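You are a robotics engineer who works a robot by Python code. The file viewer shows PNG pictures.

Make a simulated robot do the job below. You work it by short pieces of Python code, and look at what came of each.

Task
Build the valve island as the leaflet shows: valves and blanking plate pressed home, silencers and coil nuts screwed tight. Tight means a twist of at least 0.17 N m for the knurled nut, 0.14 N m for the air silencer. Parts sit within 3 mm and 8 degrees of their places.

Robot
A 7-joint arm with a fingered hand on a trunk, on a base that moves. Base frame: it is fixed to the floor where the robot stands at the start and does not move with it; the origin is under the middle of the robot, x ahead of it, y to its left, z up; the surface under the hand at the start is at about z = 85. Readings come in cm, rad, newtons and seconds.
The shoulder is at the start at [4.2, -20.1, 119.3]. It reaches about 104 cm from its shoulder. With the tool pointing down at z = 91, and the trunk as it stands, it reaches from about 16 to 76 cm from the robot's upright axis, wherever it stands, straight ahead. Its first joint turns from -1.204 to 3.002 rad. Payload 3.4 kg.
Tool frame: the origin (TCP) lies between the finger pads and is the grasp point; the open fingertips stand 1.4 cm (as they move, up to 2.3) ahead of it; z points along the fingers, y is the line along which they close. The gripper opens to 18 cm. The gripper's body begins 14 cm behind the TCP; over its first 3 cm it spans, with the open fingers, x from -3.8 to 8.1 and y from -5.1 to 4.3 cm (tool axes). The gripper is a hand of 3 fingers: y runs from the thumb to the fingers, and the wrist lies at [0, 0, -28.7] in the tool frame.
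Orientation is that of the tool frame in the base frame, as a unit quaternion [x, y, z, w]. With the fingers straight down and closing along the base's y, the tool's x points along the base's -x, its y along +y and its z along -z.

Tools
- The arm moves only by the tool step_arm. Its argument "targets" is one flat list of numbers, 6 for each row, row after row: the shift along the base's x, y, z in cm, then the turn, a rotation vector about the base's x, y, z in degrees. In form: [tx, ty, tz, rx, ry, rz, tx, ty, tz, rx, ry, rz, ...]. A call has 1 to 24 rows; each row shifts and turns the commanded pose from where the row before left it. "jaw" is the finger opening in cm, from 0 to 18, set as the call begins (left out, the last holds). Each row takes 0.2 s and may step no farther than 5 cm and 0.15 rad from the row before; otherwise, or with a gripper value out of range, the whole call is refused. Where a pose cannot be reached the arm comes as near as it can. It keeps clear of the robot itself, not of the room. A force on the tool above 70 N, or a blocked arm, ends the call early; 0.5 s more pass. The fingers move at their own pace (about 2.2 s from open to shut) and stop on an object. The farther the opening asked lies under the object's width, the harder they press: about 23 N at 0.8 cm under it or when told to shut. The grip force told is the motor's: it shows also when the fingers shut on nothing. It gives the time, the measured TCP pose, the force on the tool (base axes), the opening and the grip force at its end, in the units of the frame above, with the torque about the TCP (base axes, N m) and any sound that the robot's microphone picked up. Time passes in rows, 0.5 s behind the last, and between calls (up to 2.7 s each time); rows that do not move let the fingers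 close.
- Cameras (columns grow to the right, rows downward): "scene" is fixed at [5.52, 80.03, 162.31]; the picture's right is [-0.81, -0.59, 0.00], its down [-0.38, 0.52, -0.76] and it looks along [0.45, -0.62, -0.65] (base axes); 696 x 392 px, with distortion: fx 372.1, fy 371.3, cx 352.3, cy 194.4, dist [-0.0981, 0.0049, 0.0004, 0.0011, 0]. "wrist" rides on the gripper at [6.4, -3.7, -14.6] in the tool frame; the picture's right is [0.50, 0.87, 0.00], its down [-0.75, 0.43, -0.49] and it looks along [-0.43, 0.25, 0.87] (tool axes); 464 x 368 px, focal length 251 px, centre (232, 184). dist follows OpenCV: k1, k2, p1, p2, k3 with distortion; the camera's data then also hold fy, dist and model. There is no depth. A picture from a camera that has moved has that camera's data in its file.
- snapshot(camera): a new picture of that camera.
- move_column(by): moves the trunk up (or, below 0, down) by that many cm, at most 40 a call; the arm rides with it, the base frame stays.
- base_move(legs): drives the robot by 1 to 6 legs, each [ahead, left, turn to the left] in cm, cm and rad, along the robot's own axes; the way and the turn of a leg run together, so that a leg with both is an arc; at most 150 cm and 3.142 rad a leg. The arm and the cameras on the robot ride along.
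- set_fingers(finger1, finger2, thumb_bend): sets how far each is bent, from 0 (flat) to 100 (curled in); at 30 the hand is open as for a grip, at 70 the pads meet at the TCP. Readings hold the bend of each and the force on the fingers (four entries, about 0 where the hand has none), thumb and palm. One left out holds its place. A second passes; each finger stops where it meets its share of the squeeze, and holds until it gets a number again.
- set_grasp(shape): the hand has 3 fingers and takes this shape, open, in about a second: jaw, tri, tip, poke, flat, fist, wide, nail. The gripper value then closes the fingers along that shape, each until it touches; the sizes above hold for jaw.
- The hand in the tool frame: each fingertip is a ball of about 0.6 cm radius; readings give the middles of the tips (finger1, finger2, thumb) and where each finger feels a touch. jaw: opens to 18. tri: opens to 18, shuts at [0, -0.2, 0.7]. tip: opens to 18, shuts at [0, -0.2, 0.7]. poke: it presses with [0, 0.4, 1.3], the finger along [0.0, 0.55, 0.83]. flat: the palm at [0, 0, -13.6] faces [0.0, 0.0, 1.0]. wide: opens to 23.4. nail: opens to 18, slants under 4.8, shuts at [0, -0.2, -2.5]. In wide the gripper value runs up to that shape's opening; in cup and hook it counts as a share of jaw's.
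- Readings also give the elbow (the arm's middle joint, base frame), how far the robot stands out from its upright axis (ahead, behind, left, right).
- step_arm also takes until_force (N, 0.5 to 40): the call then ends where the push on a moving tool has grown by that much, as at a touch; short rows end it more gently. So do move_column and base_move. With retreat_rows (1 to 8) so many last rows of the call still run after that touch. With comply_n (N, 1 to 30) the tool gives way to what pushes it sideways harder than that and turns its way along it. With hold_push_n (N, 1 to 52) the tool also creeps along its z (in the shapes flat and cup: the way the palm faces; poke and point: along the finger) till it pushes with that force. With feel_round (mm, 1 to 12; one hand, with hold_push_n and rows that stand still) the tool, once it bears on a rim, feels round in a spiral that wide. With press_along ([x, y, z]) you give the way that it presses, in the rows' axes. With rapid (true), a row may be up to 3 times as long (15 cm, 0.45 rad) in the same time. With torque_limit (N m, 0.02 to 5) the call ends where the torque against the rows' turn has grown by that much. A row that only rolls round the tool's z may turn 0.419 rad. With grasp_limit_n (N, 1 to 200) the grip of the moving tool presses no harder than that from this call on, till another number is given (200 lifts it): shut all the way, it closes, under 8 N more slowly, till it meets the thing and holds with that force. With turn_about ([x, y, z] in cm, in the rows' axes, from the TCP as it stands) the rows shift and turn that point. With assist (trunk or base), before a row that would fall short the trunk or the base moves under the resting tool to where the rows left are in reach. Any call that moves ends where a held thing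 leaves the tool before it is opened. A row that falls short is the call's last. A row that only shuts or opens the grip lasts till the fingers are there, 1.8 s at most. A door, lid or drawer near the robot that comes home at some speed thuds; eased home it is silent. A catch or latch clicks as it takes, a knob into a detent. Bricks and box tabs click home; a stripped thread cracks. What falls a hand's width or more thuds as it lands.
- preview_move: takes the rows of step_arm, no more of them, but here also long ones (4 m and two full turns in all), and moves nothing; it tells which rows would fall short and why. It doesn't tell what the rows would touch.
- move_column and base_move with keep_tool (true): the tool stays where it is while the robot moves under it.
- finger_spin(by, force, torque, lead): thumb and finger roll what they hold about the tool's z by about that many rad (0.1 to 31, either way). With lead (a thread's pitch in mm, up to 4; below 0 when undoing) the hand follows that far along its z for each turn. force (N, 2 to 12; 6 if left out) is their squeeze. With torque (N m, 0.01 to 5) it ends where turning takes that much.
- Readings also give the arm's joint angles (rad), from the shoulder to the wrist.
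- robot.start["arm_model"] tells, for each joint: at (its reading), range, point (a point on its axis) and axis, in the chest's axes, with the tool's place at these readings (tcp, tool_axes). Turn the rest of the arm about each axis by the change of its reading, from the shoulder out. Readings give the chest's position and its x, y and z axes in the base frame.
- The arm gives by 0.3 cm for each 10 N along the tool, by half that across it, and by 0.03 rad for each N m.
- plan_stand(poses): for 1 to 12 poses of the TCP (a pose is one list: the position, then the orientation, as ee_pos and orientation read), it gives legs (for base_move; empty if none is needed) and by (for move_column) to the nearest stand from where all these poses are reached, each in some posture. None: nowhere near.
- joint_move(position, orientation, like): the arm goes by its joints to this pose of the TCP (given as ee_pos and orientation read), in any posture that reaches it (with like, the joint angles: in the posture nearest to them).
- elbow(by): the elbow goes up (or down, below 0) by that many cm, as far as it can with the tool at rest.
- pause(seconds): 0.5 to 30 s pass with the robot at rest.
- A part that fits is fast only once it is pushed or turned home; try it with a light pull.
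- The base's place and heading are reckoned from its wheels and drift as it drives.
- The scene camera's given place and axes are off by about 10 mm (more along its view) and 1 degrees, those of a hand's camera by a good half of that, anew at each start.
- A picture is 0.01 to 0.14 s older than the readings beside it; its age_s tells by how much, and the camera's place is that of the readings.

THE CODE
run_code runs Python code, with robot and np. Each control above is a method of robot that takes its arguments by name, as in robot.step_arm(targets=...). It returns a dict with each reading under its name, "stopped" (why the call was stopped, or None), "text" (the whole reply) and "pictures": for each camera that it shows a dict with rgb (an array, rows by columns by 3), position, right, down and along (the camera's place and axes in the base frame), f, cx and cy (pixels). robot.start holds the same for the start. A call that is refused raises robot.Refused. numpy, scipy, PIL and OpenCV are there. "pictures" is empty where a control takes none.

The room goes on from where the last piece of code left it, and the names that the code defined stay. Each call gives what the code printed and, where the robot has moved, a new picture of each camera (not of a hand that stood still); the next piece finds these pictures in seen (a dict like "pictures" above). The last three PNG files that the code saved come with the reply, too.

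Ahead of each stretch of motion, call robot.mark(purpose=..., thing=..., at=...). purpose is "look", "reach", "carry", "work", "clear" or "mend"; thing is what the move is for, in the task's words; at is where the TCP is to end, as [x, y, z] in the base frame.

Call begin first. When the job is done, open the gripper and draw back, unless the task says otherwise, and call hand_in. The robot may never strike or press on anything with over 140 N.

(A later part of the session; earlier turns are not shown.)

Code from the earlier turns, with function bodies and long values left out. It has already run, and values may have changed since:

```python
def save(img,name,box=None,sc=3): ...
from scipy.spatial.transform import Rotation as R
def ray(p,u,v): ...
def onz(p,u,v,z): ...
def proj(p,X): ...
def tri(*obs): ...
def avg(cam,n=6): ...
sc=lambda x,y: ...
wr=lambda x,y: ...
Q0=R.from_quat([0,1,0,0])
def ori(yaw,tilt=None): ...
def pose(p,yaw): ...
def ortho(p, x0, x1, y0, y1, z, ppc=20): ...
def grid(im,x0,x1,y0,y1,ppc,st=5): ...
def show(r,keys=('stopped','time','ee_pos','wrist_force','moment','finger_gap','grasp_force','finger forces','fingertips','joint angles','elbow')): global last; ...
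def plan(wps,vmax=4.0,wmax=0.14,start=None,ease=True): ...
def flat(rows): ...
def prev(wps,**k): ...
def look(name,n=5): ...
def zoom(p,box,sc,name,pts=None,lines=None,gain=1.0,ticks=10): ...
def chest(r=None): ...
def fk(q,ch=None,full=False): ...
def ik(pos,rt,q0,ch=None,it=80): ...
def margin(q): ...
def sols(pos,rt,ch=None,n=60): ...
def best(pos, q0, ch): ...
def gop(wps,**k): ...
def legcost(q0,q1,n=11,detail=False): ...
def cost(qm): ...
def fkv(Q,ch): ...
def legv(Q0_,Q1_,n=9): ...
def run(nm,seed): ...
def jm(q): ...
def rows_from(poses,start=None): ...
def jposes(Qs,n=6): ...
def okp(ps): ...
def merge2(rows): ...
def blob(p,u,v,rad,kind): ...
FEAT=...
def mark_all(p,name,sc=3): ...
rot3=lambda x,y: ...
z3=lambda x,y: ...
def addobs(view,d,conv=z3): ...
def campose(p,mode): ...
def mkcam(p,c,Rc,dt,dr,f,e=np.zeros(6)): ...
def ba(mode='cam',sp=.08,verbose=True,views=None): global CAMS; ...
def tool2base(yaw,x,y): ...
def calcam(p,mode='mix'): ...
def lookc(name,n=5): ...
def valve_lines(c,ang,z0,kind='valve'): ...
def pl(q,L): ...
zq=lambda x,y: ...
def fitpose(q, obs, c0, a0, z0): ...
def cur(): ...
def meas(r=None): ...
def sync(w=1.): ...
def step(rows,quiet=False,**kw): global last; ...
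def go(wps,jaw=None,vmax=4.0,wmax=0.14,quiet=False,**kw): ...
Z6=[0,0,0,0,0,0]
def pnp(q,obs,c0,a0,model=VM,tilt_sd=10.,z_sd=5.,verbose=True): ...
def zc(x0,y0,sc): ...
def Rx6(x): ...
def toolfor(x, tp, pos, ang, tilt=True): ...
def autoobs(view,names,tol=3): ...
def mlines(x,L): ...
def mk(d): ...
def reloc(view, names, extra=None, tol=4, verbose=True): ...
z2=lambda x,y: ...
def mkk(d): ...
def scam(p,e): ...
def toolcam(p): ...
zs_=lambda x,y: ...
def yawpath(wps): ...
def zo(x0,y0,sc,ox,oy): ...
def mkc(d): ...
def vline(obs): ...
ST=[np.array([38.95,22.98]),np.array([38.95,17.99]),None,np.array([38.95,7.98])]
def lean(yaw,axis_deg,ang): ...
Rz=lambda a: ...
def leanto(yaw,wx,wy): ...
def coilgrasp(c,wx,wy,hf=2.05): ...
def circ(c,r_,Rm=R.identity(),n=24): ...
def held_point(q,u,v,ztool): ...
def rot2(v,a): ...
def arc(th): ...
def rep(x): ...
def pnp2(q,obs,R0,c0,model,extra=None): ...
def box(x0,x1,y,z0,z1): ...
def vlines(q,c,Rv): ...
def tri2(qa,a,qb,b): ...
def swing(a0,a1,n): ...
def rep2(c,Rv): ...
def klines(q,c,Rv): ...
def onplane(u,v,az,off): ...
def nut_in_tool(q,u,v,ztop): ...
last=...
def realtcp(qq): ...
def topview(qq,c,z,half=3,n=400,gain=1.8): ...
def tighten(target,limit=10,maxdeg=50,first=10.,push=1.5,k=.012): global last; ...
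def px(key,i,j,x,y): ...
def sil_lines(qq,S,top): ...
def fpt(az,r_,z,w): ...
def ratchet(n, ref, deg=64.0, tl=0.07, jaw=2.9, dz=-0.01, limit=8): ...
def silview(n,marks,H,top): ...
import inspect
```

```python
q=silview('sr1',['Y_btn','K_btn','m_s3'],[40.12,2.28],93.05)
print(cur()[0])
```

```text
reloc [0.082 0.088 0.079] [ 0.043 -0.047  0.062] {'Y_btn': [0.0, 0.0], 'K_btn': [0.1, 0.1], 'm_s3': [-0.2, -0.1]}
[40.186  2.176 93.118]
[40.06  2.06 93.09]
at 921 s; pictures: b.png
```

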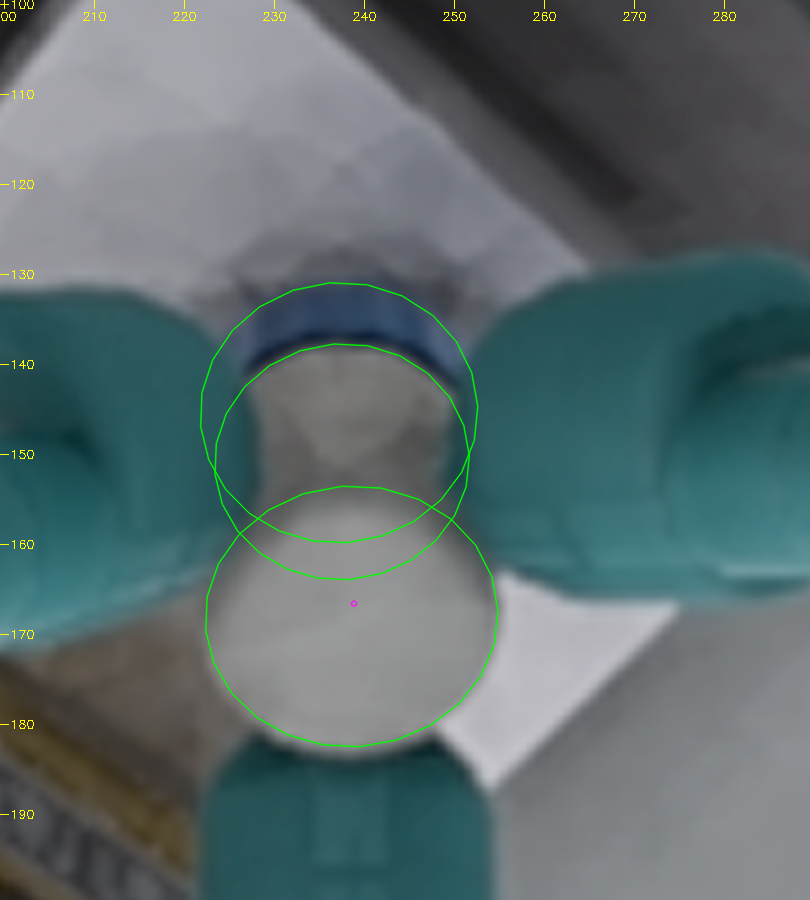

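```python
zt=meas()[1].apply([0,0,1]); rv=np.degrees(np.cross(zt,[0,0,-1])); print(zt,rv)
rows=[Z6]+[[0,0,0,0,0,18]]*3+[[-.07,.10,-.13,rv[0],rv[1],7.4]]
r=step(rows,jaw=2.9)
sync(1.)
REF=cur()[0]
print(REF)
q=silview('sr2',['Y_btn','K_btn','m_s3'],[40.12,2.28],93.05)
```

```text
[-0.007  0.014 -1.   ] [-0.776 -0.397 -0.   ]
{'stopped': None, 'time': 923.9, 'ee_pos': [40.0, 2.3, 92.96], 'wrist_force': [0.5, -0.4, -0.3], 'moment': [0.03, 0.02, 0.02], 'finger_gap': 2.97, 'grasp_force': 0.0, 'finger forces': [0.0, 0.0, 0.0, 0.1, 0.0, 0.0], 'fingertips': [[1.76, 0.98, 0.71], [-1.81, 1.02, 0.67], [-0.02, -2.12, 0.64]], 'joint angles': [1.358, 1.44, -1.225, 2.051, -1.583, 1.665, -0.649], 'elbow': [13.05, -19.73, 119.35]} yaw/tilt [162.17   0.12  -0.79]
   joints allow a turn about the tool's z of : [3.665, -2.269]
   est [39.992  2.188 92.96 ] dev [ 0.01  0.14 -0.  ]
[40.    2.3  92.96]
reloc [ 0.129 -0.018  0.074] [-0.01  -0.037  0.023] {'Y_btn': [-0.0, -0.0], 'K_btn': [-0.0, 0.0], 'm_s3': [0.1, -0.1]}
[40.108  2.312 93.012]
at 924 s; pictures: scene, wrist, b.png
```

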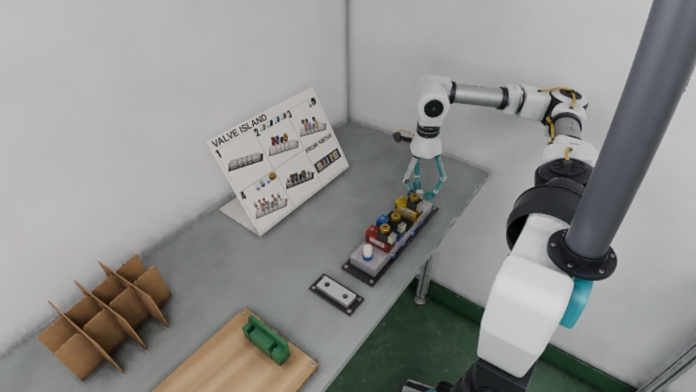

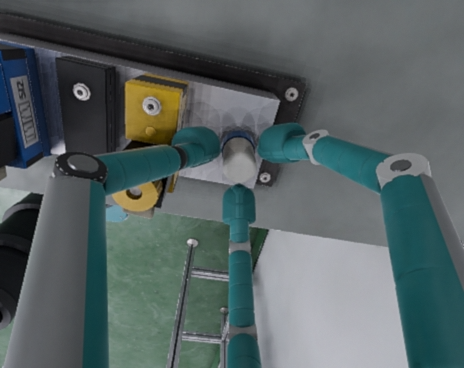

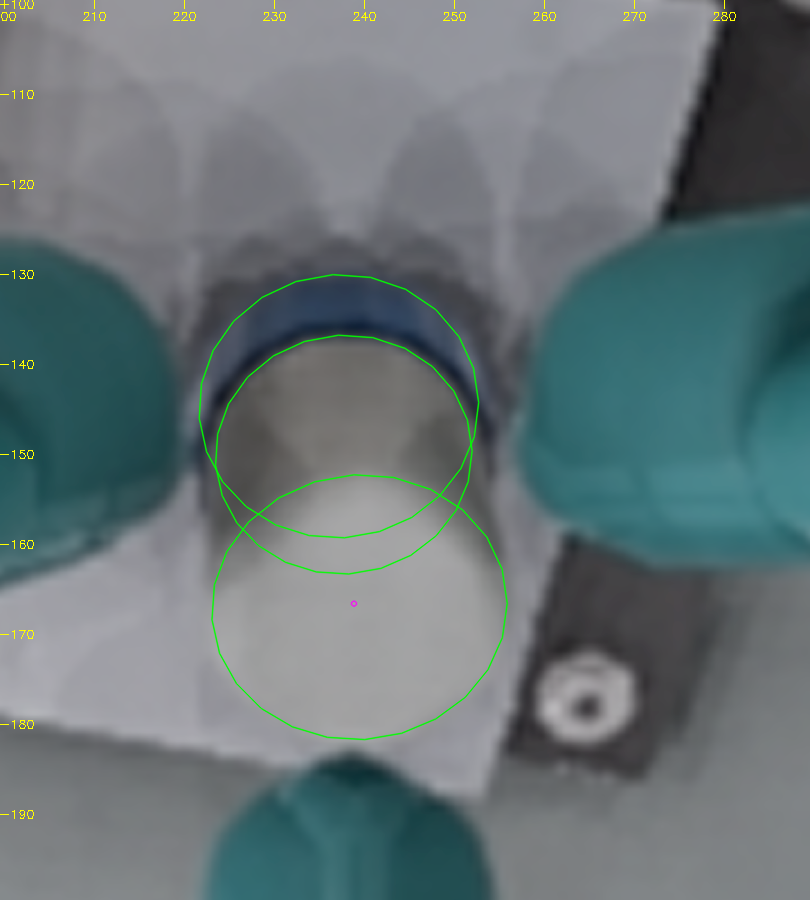

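```python
REF=cur()[0]+np.array([0,-.04,0])
done=ratchet(8,REF,deg=62,tl=0.09,dz=-0.013)
print(done,REF,cur()[0])
q=silview('sr3',['Y_btn','K_btn','m_s3'],[40.12,2.28],92.9)
```

```text
0 925.5 [39.96, 2.17, 93.06] 100.1 [-0.4, 1.1, -0.1] [-0.02, 0.0, 0.01] 1.87 [5.3, 6.0] 119.44 None None
1 929.8 [40.08, 2.19, 92.87] 100.1 [1.5, -0.9, 0.5] [-0.02, -0.02, 0.02] 1.94 [5.7, 4.5] 119.18 None None
2 933.8 [40.04, 2.27, 92.89] 100.0 [2.2, -0.7, 0.2] [-0.04, 0.0, 0.04] 1.92 [5.2, 5.2] 119.31 None None
3 938.1 [40.11, 2.29, 92.9] 100.1 [0.6, -0.7, 0.3] [-0.03, -0.02, 0.04] 1.92 [6.2, 5.2] 118.8 None None
4 942.6 [39.96, 2.25, 92.87] 100.0 [2.0, 0.9, 0.3] [-0.02, 0.01, -0.01] 1.85 [5.7, 4.9] 119.29 None None
5 946.7 [40.04, 2.27, 92.86] 100.0 [1.2, 2.1, -0.4] [0.03, -0.01, 0.04] 1.83 [4.9, 5.5] 119.32 None None
6 951.2 [40.08, 2.33, 92.86] 100.1 [1.7, 1.3, 1.3] [0.03, -0.06, 0.02] 1.66 [5.2, 5.1] 119.36 None None
7 955.1 [40.11, 2.27, 92.78] 99.8 [2.7, 1.8, 1.0] [0.02, -0.05, 0.04] 1.61 [7.1, 6.9] 119.04 None None
False [40.     2.26  92.856] [40.014  2.232 92.849]
reloc [0.017 0.025 0.07 ] [-0.004  0.    -0.002] {'Y_btn': [-0.0, -0.0], 'K_btn': [-0.0, 0.0], 'm_s3': [0.1, 0.0]}
[40.06   2.291 92.814]
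at 957 s; pictures: scene, wrist, b.png
```

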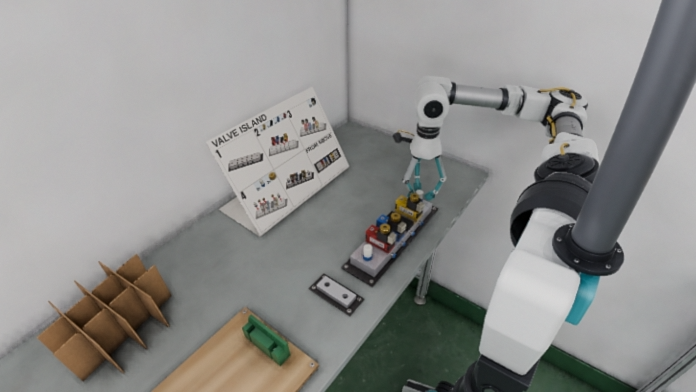

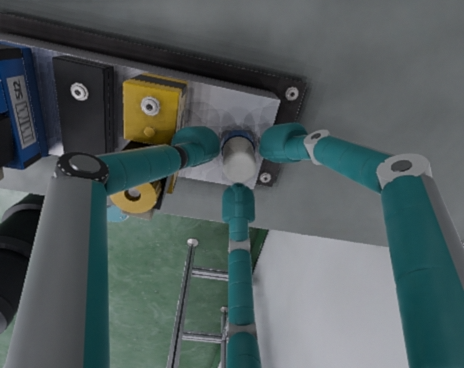

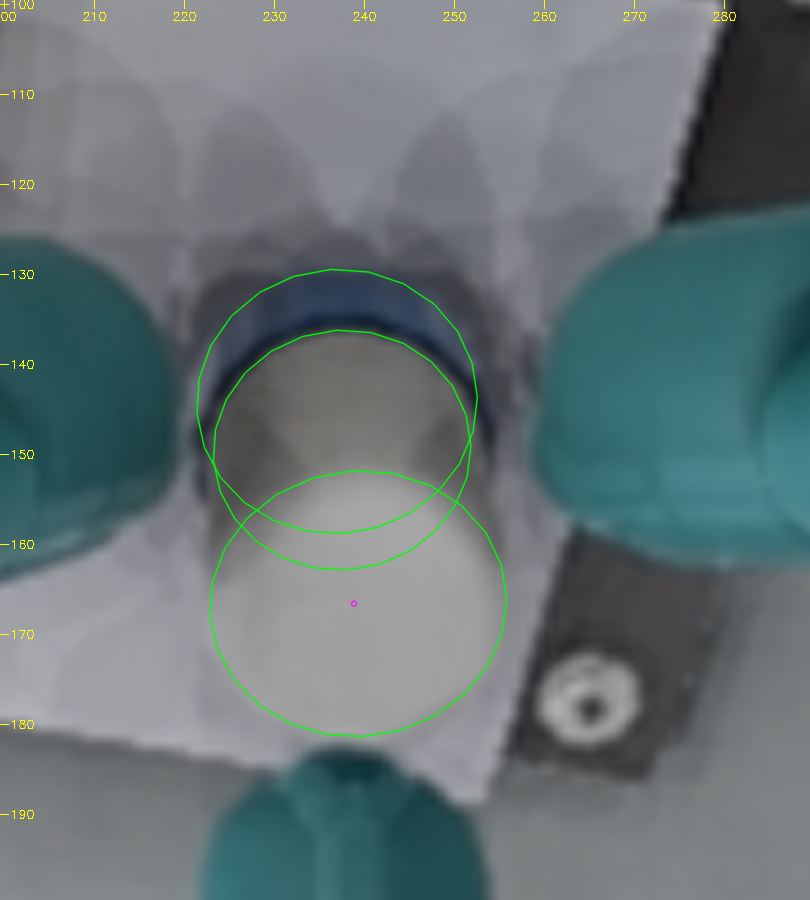

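```python
REF+=np.array([.06,.01,.02])
done=ratchet(8,REF,deg=62,tl=0.09,dz=-0.013)
print(done,REF,cur()[0])
q=silview('sr4',['Y_btn','K_btn','m_s3'],[40.12,2.28],92.75)
```

```text
0 958.9 [40.11, 2.17, 92.8] 100.0 [2.4, 1.4, -0.4] [0.03, -0.05, 0.03] 1.66 [7.3, 7.0] 119.02 None None
1 962.8 [40.12, 2.31, 92.72] 99.8 [3.2, 0.8, 0.4] [-0.01, -0.06, 0.01] 1.68 [6.3, 4.9] 118.94 None None
2 966.9 [40.02, 2.45, 92.78] 99.7 [2.6, 1.0, 0.7] [-0.01, -0.02, 0.07] 1.85 [7.2, 5.2] 118.88 None None
3 970.8 [40.06, 2.23, 92.81] 99.7 [2.9, 1.4, -0.1] [-0.01, -0.04, 0.08] 1.66 [7.3, 6.3] 118.99 None None
4 975.5 [40.09, 2.28, 92.93] 100.1 [2.1, -0.6, -2.3] [-0.05, -0.02, 0.04] 1.87 [5.7, 4.8] 118.91 None None
5 979.9 [40.12, 2.32, 92.89] 99.8 [2.8, 0.3, -0.4] [0.02, -0.03, 0.02] 1.78 [7.4, 5.6] 119.03 None None
6 983.8 [40.01, 2.37, 92.87] 99.8 [1.1, 1.6, 0.8] [0.0, -0.01, 0.04] 1.9 [5.5, 5.9] 118.91 None None
7 988.9 [40.07, 2.19, 92.72] 99.7 [2.4, 1.1, 0.2] [0.0, 0.0, 0.06] 1.7 [6.2, 6.4] 119.08 None None
False [40.06   2.27  92.772] [40.066  2.26  92.78 ]
reloc [0.035 0.072 0.078] [ 0.014 -0.003  0.003] {'Y_btn': [-0.0, -0.0], 'K_btn': [-0.0, 0.0], 'm_s3': [0.1, -0.0]}
[40.124  2.365 92.746]
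at 991 s; pictures: scene, wrist, b.png
```

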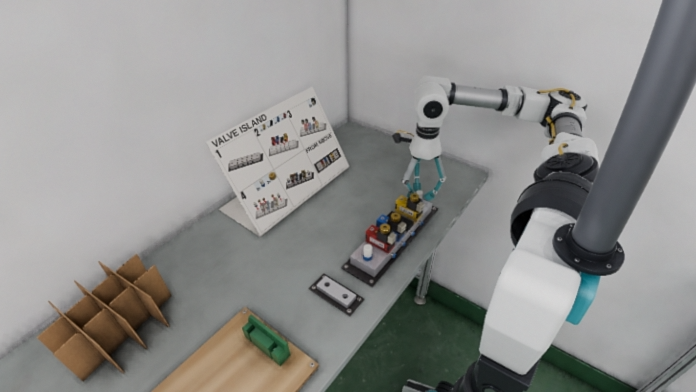

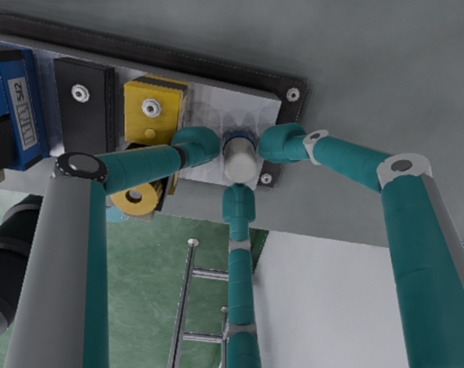

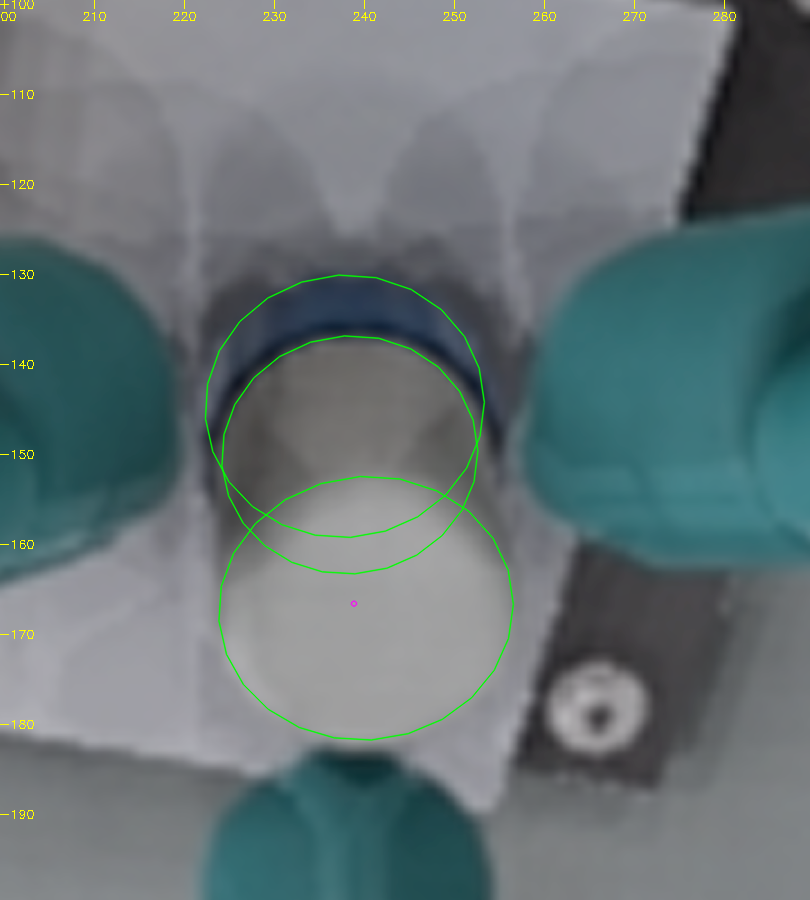

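```python
REF+=np.array([.04,-.02,0])
done=ratchet(10,REF,deg=62,tl=0.09,dz=-0.011)
print(done,REF,cur()[0])
q=silview('sr5',['Y_btn','K_btn','m_s3'],[40.12,2.28],92.6)
```

```text
0 993.2 [40.1, 2.23, 92.76] 99.6 [1.5, -1.5, 0.5] [-0.01, -0.05, 0.03] 1.83 [7.2, 5.7] 118.57 None None
1 997.5 [39.96, 2.24, 92.71] 99.8 [-0.3, 0.6, 0.1] [0.02, 0.01, 0.01] 1.87 [5.4, 4.6] 118.64 None None
2 1002.0 [39.96, 2.27, 92.75] 99.8 [0.2, -1.4, -0.4] [-0.02, 0.0, 0.02] 1.97 [5.1, 4.7] 118.9 None None
3 1006.1 [40.17, 2.33, 92.75] 99.6 [-0.7, 0.0, 0.0] [0.01, 0.02, 0.05] 1.9 [5.3, 5.3] 118.96 None None
4 1010.3 [40.18, 2.24, 92.79] 99.7 [-0.6, 0.7, 0.3] [0.04, 0.01, 0.01] 1.86 [6.8, 6.8] 118.7 None None
5 1014.7 [40.04, 2.25, 92.69] 99.8 [-0.4, 1.5, 0.5] [0.01, 0.0, 0.08] 1.71 [5.2, 5.0] 118.63 None None
6 1019.0 [40.14, 2.22, 92.67] 99.5 [1.9, 0.0, 1.4] [0.01, -0.05, 0.04] 1.87 [7.1, 6.3] 119.03 None None
7 1024.0 [40.13, 2.24, 92.68] 99.8 [2.4, 0.4, -2.8] [0.01, 0.03, -0.02] 1.9 [6.5, 5.8] 118.97 None None
8 1029.5 [40.04, 2.23, 92.63] 99.7 [0.7, -2.0, 0.6] [-0.02, 0.0, 0.1] 1.9 [7.5, 9.5] 118.92 stopped in row 4: the torque grew by the amount asked; the commanded pose is now the measured one None
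True [40.1    2.25  92.684] [40.04  2.23 92.63]
reloc [ 0.054 -0.027  0.057] [ 0.009 -0.012  0.013] {'Y_btn': [-0.0, -0.1], 'K_btn': [0.0, 0.1], 'm_s3': [-0.0, -0.1]}
[40.142  2.183 92.625]
at 1029 s; pictures: scene, wrist, b.png
```

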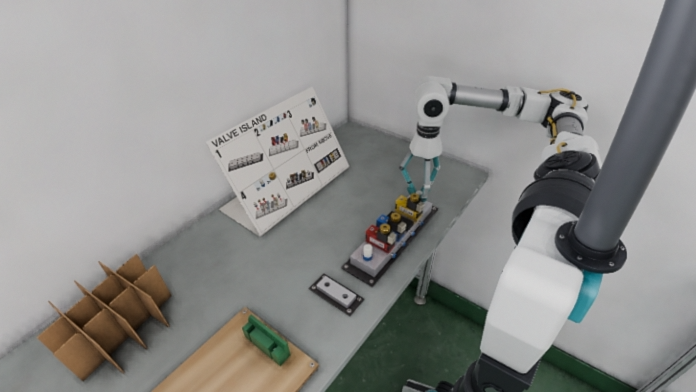

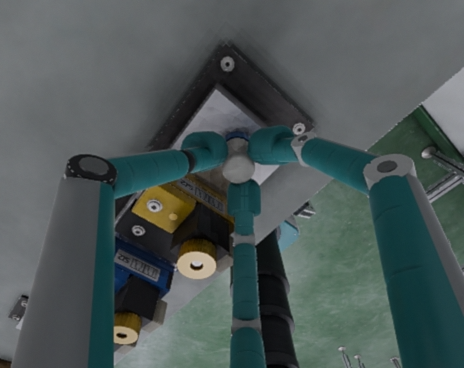

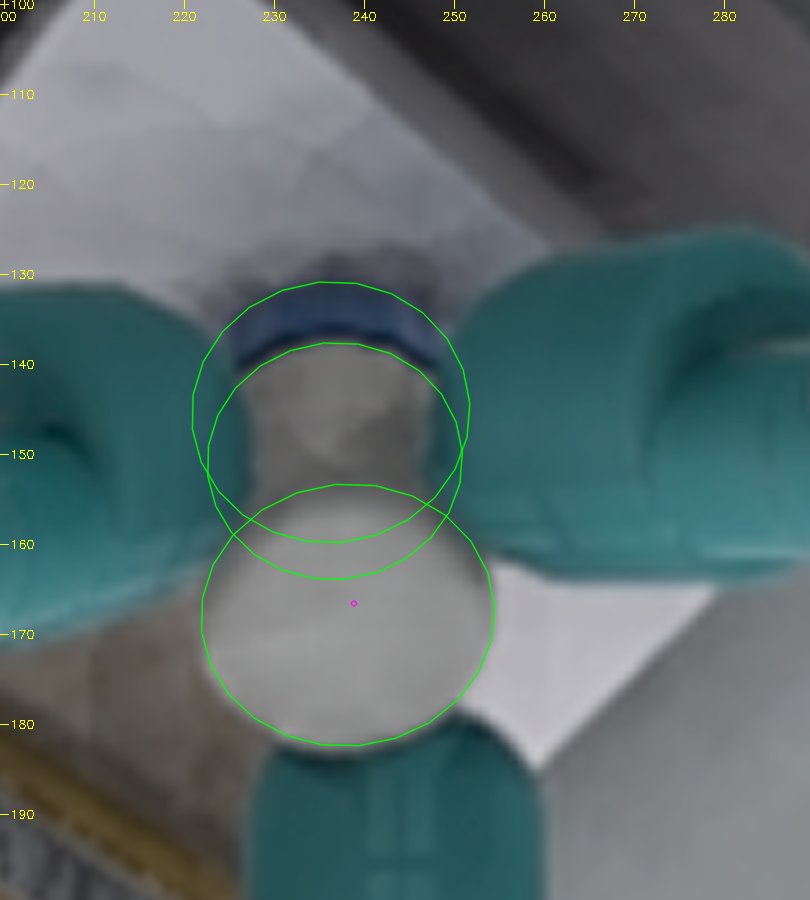

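```python
rows=[Z6]+[[0,0,0,0,0,17]]*3+[[.03,.03,-.06,0,0,7]]
r=step(rows,jaw=2.9)
sync(1.)
q=silview('sr6',['Y_btn','K_btn','m_s3'],[40.12,2.28],92.6)
```

```text
{'stopped': None, 'time': 1031.8, 'ee_pos': [40.19, 2.17, 92.71], 'wrist_force': [0.5, 1.1, -0.5], 'moment': [0.0, -0.05, -0.01], 'finger_gap': 3.09, 'grasp_force': 0.0, 'finger forces': [0.1, 0.0, 0.1, 0.0, 0.0, 0.1], 'fingertips': [[1.75, 1.02, 0.72], [-1.75, 1.02, 0.69], [0.02, -2.12, 0.75]], 'joint angles': [0.988, 1.4, -0.887, 2.03, -1.641, 1.684, -0.595], 'elbow': [13.11, -19.42, 118.59]} yaw/tilt [158.33   0.67  -0.46]
   joints allow a turn about the tool's z of : [3.491, -2.269]
   est [40.094  2.242 92.598] dev [ 0.12 -0.09  0.14]
reloc [ 0.01   0.061 -0.011] [ 0.002  0.    -0.02 ] {'Y_btn': [-0.1, 0.0], 'K_btn': [0.0, -0.0], 'm_s3': [0.0, 0.0]}
[40.218  2.278 92.642]
at 1032 s; pictures: scene, wrist, b.png
```

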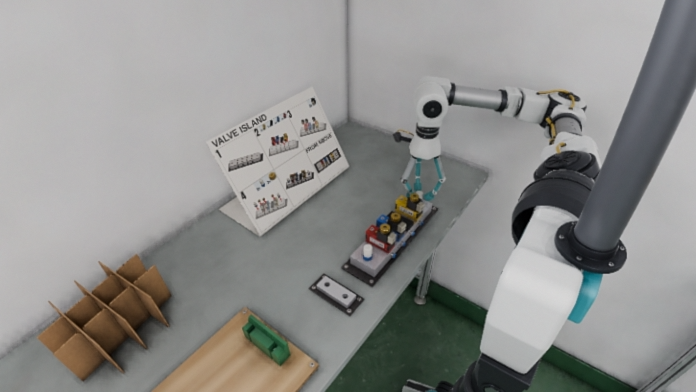

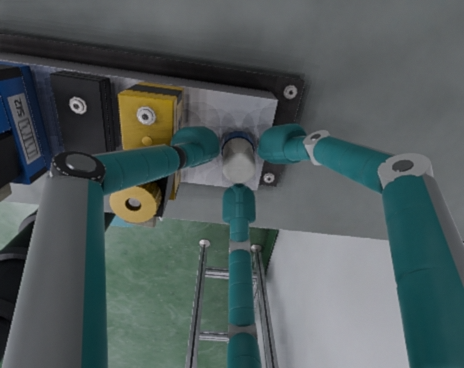

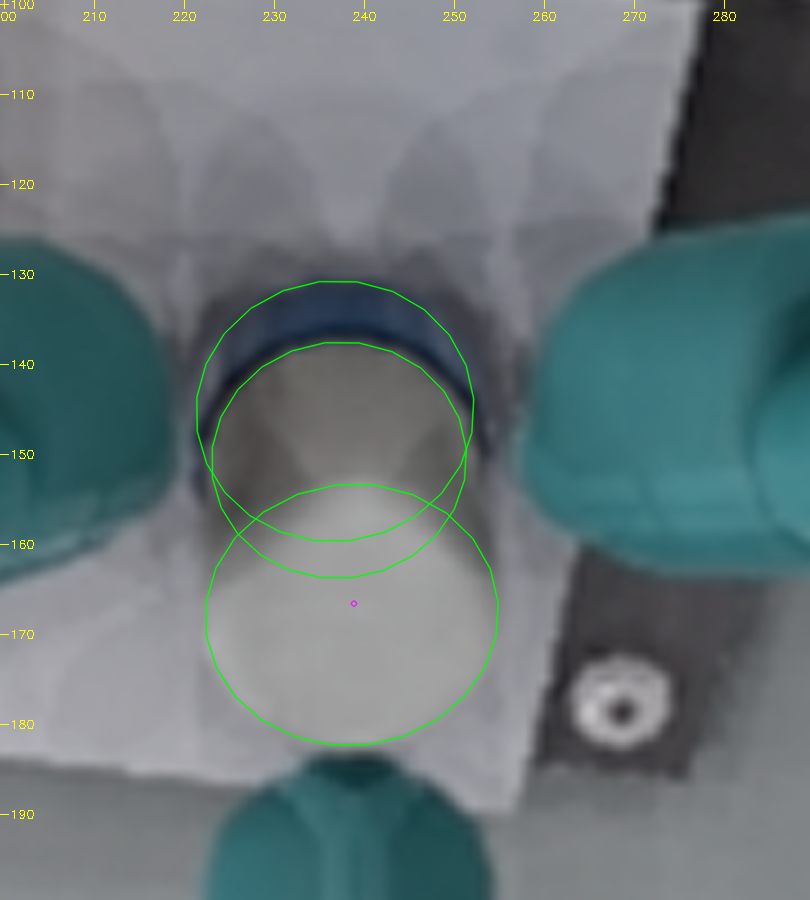

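```python
r=step([[-.08,0,-.08,0.3,-0.4,0]],jaw=0,grasp_limit_n=16,quiet=True)
r=tighten(0.185,limit=16,maxdeg=48,first=12.,k=.012)
print(r['text'])
```

```text
grip [13.2, 14.0, 0.0, 0.0, 14.9, 0.0] [-0.06, 0.49, 0.21] [-0.01, 0.0, 0.02] [[1.0, 0.64, 0.57], [-0.86, 0.62, 0.73], [-0.04, -1.09, 0.51]] [40.18, 2.29, 92.36]
12.0 [-0.01, 0.02, 0.15] [-2.06, 1.98, 0.04] [40.15, 2.31, 92.36] None None [15.1, 14.2, 0.1, 0.1, 15.7, 0.0]
15.3 [-0.03, -0.02, 0.18] [-0.11, -0.45, 0.64] [40.13, 2.32, 92.33] None None [16.1, 15.5, 0.1, 0.1, 15.9, 0.0]
   again [0.0, 0.0, 0.18] [0.68, -0.99, 1.31]
17.8 [-0.06, -0.02, 0.21] [0.86, -1.24, 1.62] [40.06, 2.14, 92.53] None None [15.5, 16.1, 0.0, 0.0, 16.1, 0.1]
   again [-0.05, -0.01, 0.23] [1.01, -1.63, 1.32]
[[1.02, 0.55, 0.63], [-0.82, 0.61, 0.55], [0.03, -1.07, 0.58]]
time: 1037.8
ee_pos: [40.06, 2.14, 92.53]
orientation: [0.941, -0.337, -0.001, 0.001]
wrist_force: [0.5, -2.2, 1.1]
mean force: [0.86, -1.24, 1.62]
moment: [-0.06, -0.02, 0.21]
finger_gap: 2.02
grasp_force: 16.1
shape: tip
bend: [66.0, 67.0, 65.0]
finger forces: [15.5, 16.1, 0.0, 0.0, 16.1, 0.1]
fingertips: [[1.26, 0.61, 0.63], [-1.14, 0.76, 0.67], [-0.01, -1.33, 0.61]]
touch: [[1.02, 0.55, 0.63], [-0.82, 0.61, 0.55], [0.03, -1.07, 0.58]]
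joint angles: [0.97, 1.415, -0.878, 2.04, -1.639, 1.66, -0.291]
elbow: [12.39, -19.71, 118.61]
joints allow a turn about the tool's z of: [3.316, -2.618]
trunk travel left (down, up): [-32.9, 21.4]
robot x, y, heading: [0.43, 37.88, 0.003]
stands out: [49.1, 28.9, 25.7, 66.0]
chest position: [2.39, 37.44, 122.17]
chest axes: [[0.9987, 0.0048, -0.0516], [-0.0045, 1.0, 0.0059], [0.0516, -0.0057, 0.9987]]
at 1038 s; pictures: scene, wrist
```

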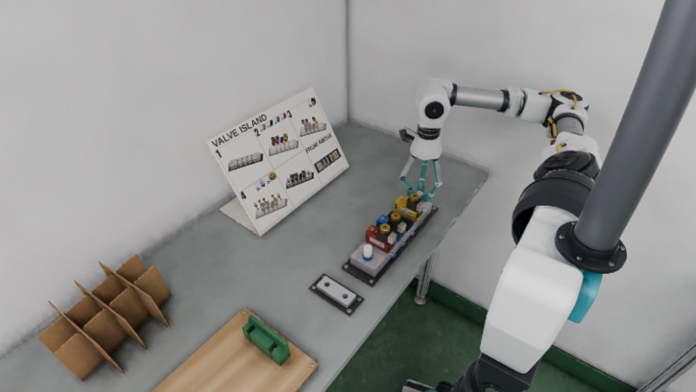

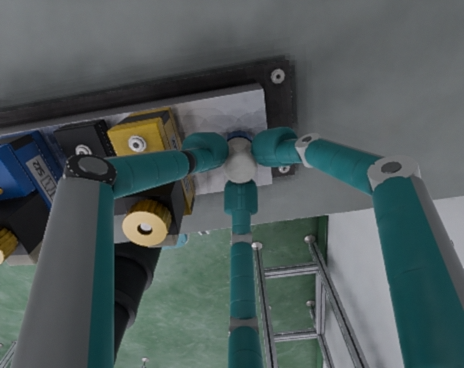

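```python
robot.mark(purpose='clear',thing='air silencer',at=[40.0,13.0,105.0])
r=step([Z6]*3+[[0,0,1.5,0,0,0],[0,0,2.5,0,0,0],[0,0,3,0,0,0]],jaw=3.4,until_force=None) if False else step([Z6]*3+[[0,0,1.5,0,0,0],[0,0,2.5,0,0,0],[0,.5,3,0,0,2],[0,2.5,2.5,0,0,6],[0,3.5,2,0,0,6],[0,3,1,0,0,6],[0,1.4,0,0,0,3]],jaw=3.4)
print(r.get('heard'))
```

```text
{'stopped': None, 'time': 1041.7, 'ee_pos': [40.0, 13.1, 104.89], 'wrist_force': [0.2, 0.2, -0.4], 'moment': [0.01, 0.0, -0.03], 'finger_gap': 3.43, 'grasp_force': 0.0, 'finger forces': [0.1, 0.0, 0.0, 0.0, 0.0, 0.1], 'fingertips': [[2.04, 1.06, 0.74], [-2.03, 1.21, 0.75], [0.03, -2.33, 0.68]], 'joint angles': [1.506, 1.119, -1.091, 2.072, -1.436, 1.934, -0.307], 'elbow': [23.82, -15.32, 121.29]} yaw/tilt [162.98   0.18  -0.44]
   joints allow a turn about the tool's z of : [3.316, -2.618]
   est [ 40.064  13.144 104.92 ] dev [-0.08  -0.055 -0.038]
None
at 1042 s; pictures: scene, wrist
```

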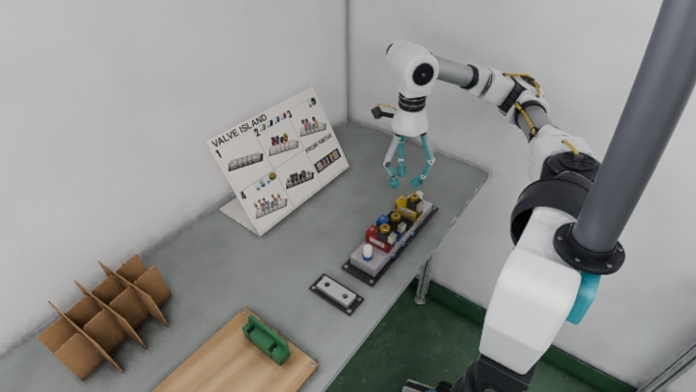

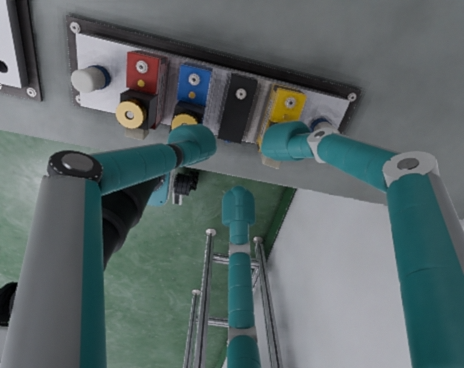

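```python
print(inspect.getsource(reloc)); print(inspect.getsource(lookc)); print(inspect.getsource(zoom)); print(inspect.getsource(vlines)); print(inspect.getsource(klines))
print({k:np.round(v,2).tolist() for k,v in FEAT.items()})
print(ST)
q=lookc('fin1')
zoom(q,(60,10,370,180),4,'a.png',gain=1.3)
```

```text
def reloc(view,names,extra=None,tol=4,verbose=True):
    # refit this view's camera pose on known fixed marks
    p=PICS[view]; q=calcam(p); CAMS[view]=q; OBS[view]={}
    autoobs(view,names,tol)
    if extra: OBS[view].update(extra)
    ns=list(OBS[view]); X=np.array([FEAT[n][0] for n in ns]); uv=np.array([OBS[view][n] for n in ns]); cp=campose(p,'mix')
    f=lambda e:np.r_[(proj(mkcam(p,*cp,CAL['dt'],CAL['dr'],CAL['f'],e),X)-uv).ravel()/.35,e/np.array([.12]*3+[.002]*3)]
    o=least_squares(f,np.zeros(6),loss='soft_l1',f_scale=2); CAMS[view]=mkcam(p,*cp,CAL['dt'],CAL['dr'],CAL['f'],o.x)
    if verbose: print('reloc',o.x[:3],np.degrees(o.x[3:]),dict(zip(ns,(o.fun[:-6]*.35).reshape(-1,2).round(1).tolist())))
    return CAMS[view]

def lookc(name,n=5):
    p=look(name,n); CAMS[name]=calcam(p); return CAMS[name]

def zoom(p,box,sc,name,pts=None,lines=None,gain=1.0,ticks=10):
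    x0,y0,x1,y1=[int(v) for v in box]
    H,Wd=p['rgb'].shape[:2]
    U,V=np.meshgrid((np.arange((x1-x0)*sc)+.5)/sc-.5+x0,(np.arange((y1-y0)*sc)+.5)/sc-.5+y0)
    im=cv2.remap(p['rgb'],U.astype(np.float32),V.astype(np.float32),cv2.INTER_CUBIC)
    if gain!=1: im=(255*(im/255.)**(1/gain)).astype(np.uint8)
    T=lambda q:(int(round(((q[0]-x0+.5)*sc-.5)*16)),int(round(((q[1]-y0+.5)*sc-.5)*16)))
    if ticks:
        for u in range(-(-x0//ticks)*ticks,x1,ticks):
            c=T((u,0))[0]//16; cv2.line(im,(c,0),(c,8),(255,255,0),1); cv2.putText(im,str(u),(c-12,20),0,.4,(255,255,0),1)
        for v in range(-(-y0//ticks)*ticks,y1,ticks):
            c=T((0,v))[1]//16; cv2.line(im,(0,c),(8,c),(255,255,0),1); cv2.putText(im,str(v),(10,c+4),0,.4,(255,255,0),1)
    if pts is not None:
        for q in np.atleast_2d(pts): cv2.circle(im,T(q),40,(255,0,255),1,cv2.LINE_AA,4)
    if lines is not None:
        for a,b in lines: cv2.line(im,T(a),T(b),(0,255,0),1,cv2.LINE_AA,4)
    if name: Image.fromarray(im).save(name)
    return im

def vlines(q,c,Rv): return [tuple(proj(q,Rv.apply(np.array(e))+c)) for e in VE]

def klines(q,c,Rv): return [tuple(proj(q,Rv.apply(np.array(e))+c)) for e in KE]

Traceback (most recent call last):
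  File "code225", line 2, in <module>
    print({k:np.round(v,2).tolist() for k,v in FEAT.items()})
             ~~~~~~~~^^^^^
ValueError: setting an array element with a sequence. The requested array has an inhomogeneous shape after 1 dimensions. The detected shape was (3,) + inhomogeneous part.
at 1042 s; pictures: none, as the robot has not moved
```

```python
print({k:np.round(v[0],2).tolist() for k,v in FEAT.items()})
print(ST)
q=lookc('fin1')
zoom(q,(60,10,370,180),4,'a.png',gain=1.3)
print([k for k in FEAT if k.startswith('m_')])
q=reloc('fin1',[k for k in FEAT if k.startswith('m_')][:4])
```

```text
{'r_btn': [60.18, 24.69, 89.21], 'r_led': [59.34, 25.92, 89.25], 'c1': [60.53, 19.22, 88.17], 'b_btn': [57.58, 41.33, 89.25], 'b_led': [59.02, 40.88, 89.26], 'k_btn': [52.46, 48.67, 86.91], 'sm_h1': [43.97, 40.48, 86.96], 'sm_h2': [38.38, 40.49, 86.96], 'sm_s1': [46.69, 42.48, 85.69], 'sm_s2': [46.71, 38.47, 85.68], 'holeL': [40.14, 28.7, 88.73], 'm_s1': [36.16, 32.49, 85.87], 'sp1b': [41.35, 23.0, 89.16], 'sp2b': [41.32, 17.99, 89.14], 'sp1a': [37.77, 22.9, 89.28], 'sp2a': [37.81, 18.04, 89.2], 'sp3a': [37.74, 13.0, 89.15], 'sp3b': [41.34, 13.0, 89.17], 'nutA': [36.4, -17.5, 86.0], 'nutB': [68.79, -15.69, 86.09], 'nutC': [63.18, -18.45, 86.06], 'holeR': [40.12, 2.28, 88.72], 'm_s2': [44.17, 32.53, 85.88], 'm_s3': [44.16, -1.55, 85.82], 'm_s4': [35.2, -2.4, 85.0], 'sp4b': [41.34, 7.98, 89.17], 'sp4a': [37.73, 7.96, 89.14], 'lBL': [70.34, 38.34, 85.86], 'lBR': [70.41, -3.59, 85.69], 'lX1': [77.31, 10.71, 97.73], 'lX2': [77.3, 24.17, 97.7], 'r_stem': [57.99, 27.9, 91.92], 'cLB': [43.96, 30.98, 88.75], 'cLF': [36.41, 30.96, 88.81], 'cRB': [43.9, -0.07, 88.65], 'sm_s3': [35.6, 38.3, 85.9], 'cRF': [36.31, -0.07, 88.75], 'R_btn': [42.84, 22.99, 92.83], 'R_led': [41.34, 22.99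, 92.85], 'R_stem': [38.95, 22.98, 95.66], 'K_btn': [42.14, 12.99, 90.44], 'B_stem': [38.99, 17.99, 95.66], 'B_btn': [42.88, 17.99, 92.82], 'Y_btn': [42.83, 8.03, 92.83], 'sp4b_t': [41.34, 7.98, 89.17], 'B_nut': [38.97, 17.98, 95.87], 'Y_nut': [38.93, 8.02, 95.87]}
[array([38.95, 22.98]), array([39.  , 17.98]), None, array([38.93,  8.03])]
['m_s1', 'm_s2', 'm_s3', 'm_s4']
miss fin1 m_s4 [324.531 161.446] (np.float64(326.99507687447834), np.float64(158.08295926717113))
reloc [0.082 0.008 0.255] [0.046 0.015 0.126] {'m_s1': [-1.5, 0.6], 'm_s2': [0.5, -0.1], 'm_s3': [0.2, -0.4]}
at 1042 s; pictures: a.png
```

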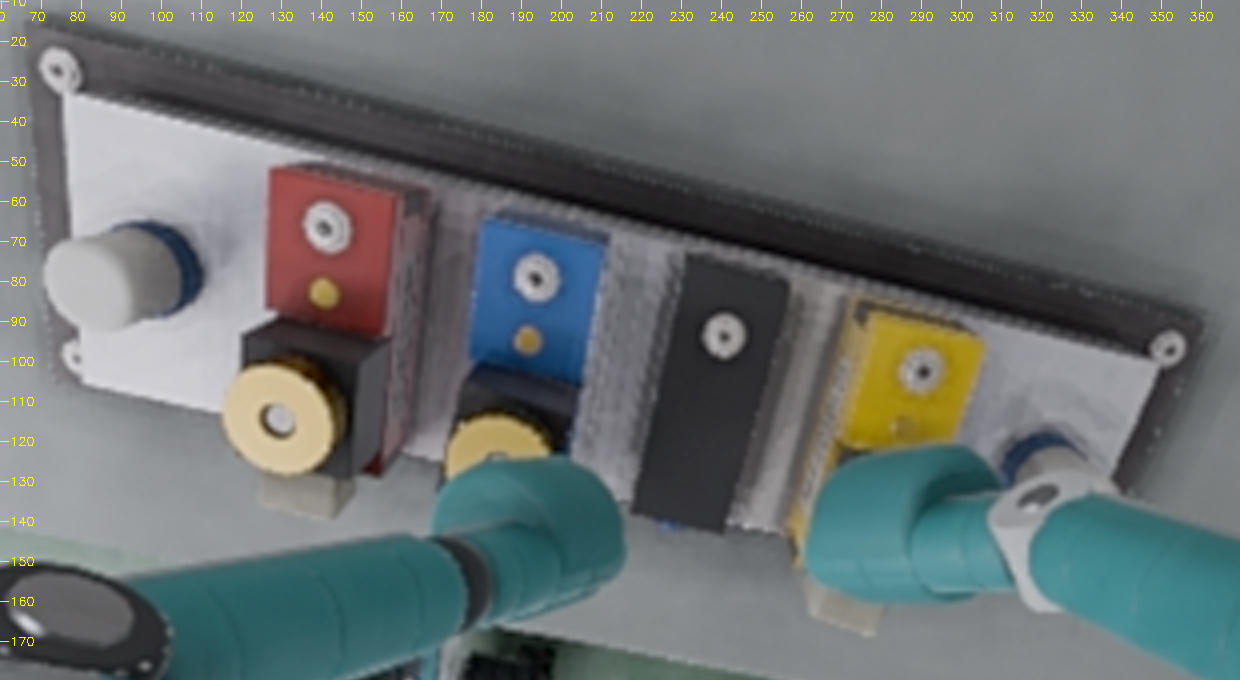

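```python
q=reloc('fin1',['m_s2','m_s3','K_btn','R_btn','B_btn','Y_btn'])
Rz=R.from_euler('z',180,degrees=True)
L=[]
for y in (22.99,17.99,8.0): L+=vlines(q,np.array([40.14,y,88.95]),Rz)
for c in ([38.95,22.98,95.87],[38.97,17.98,95.87],[38.93,8.02,95.87]): L+=[tuple(proj(q,np.array(e))) for e in circ(np.array(c),1.3)]
for H in ([40.14,28.70],[40.12,2.28]): L+=[tuple(proj(q,np.array(e))) for e in circ(np.array([*H,92.6]),1.05)]
zoom(q,(60,10,370,180),4,'a.png',gain=1.3,lines=L,pts=proj(q,np.array([[38.95,22.98,95.87],FEAT['B_nut'][0],FEAT['Y_nut'][0]])))
s=avg('scene',6)
zoom(s if isinstance(s,dict) else {'rgb':s},(335,180,450,290),9,'b.png',gain=1.3)
```

```text
reloc [-0.062  0.047  0.119] [-0.003 -0.106  0.031] {'m_s2': [-0.1, -0.6], 'm_s3': [1.1, -0.9], 'K_btn': [-0.5, 0.4], 'R_btn': [0.5, 0.5], 'B_btn': [-0.0, -0.1], 'Y_btn': [-0.6, 0.3]}
at 1042 s; pictures: a.png, b.png
```

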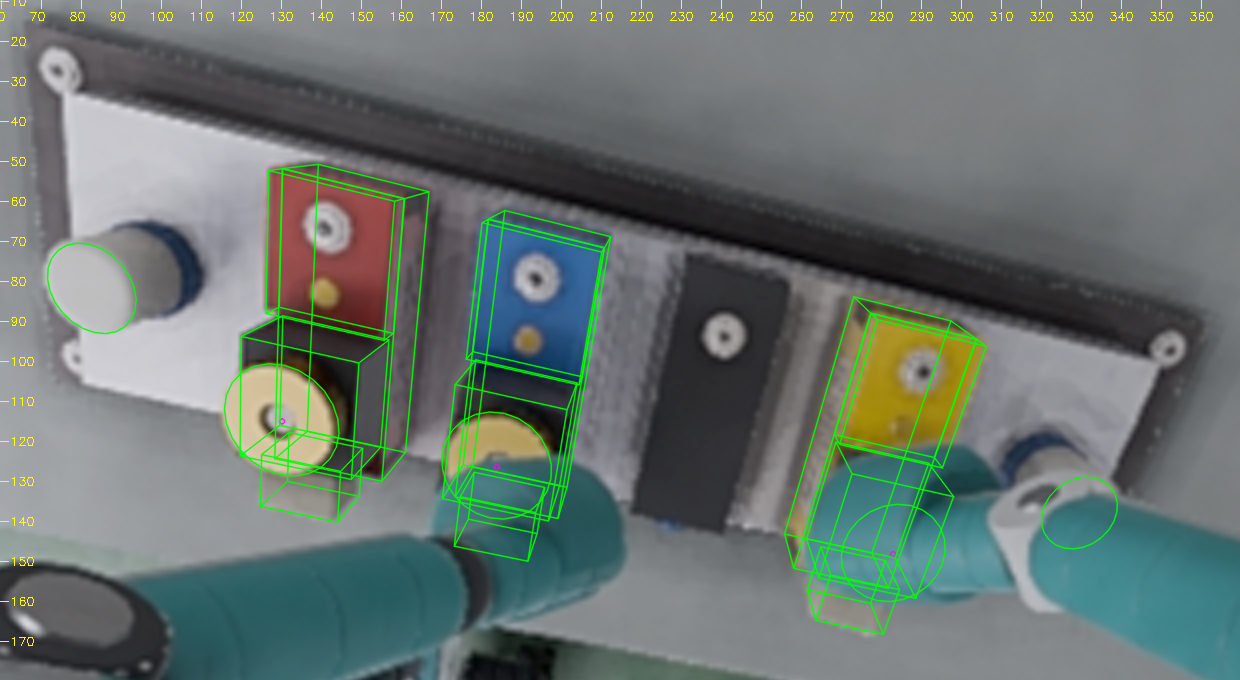

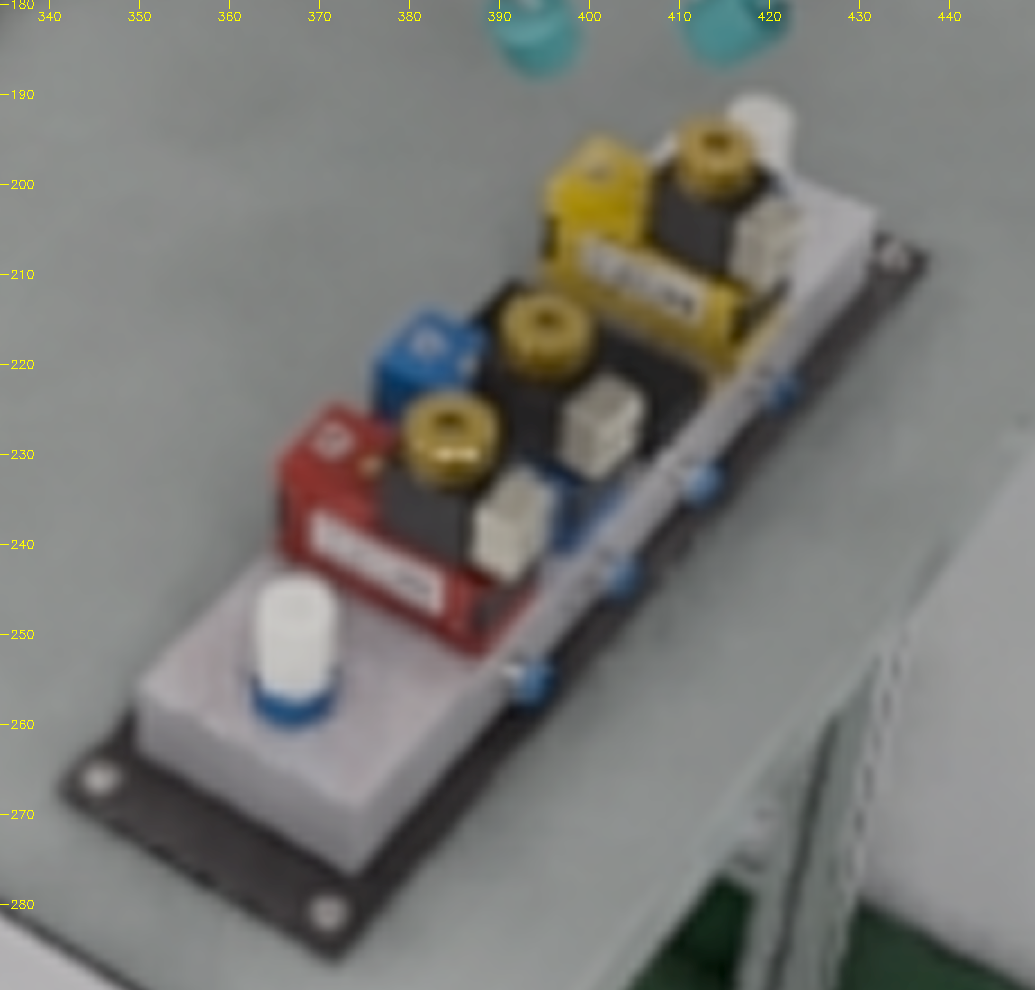

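```python
robot.mark(purpose='clear',thing='valve island',at=[40.0,13.1,111.0])
r=step([[0,0,.6,0,0,0],[0,0,1.2,0,0,0],[0,0,1.4,0,0,0],[0,0,1.2,0,0,0],[0,0,1.0,0,0,0],[0,0,.7,0,0,0]],jaw=12)
q=lookc('fin2')
q=reloc('fin2',['m_s2','m_s3','K_btn','R_btn','B_btn','Y_btn'])
L=[]
for y in (22.99,17.99,8.0): L+=vlines(q,np.array([40.14,y,88.95]),Rz)
for c in ([38.95,22.98,95.87],[38.97,17.98,95.87],[38.93,8.02,95.87]): L+=[tuple(proj(q,np.array(e))) for e in circ(np.array(c),1.3)]
for H in ([40.14,28.70],[40.12,2.28]): L+=[tuple(proj(q,np.array(e))) for e in circ(np.array([*H,92.6]),1.05)]
zoom(q,(85,15,345,160),5,'a.png',gain=1.3,lines=L)
zoom(q,(85,15,345,160),5,'b.png',gain=1.3)
```

```text
{'stopped': None, 'time': 1043.4, 'ee_pos': [40.15, 13.24, 111.01], 'wrist_force': [0.3, 0.4, 0.8], 'moment': [0.0, -0.02, -0.01], 'finger_gap': 12.09, 'grasp_force': 0.1, 'finger forces': [0.1, 0.0, 0.0, 0.0, 0.0, 0.0], 'fingertips': [[5.82, 3.27, 0.72], [-5.69, 3.31, 0.68], [0.01, -6.62, 0.76]], 'joint angles': [1.742, 1.091, -1.192, 1.998, -1.311, 1.99, -0.297], 'elbow': [24.74, -14.76, 124.95]} yaw/tilt [162.87   0.26  -0.19]
   joints allow a turn about the tool's z of : [3.316, -2.618]
   est [ 40.081  13.163 111.018] dev [ 0.086  0.096 -0.01 ]
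reloc [0.006 0.026 0.148] [ 0.008 -0.073  0.037] {'m_s2': [-0.2, -0.3], 'm_s3': [0.7, -0.5], 'K_btn': [-0.3, 0.3], 'R_btn': [0.4, 0.3], 'B_btn': [-0.0, -0.2], 'Y_btn': [-0.4, 0.3]}
at 1043 s; pictures: scene, wrist, a.png, b.png
```

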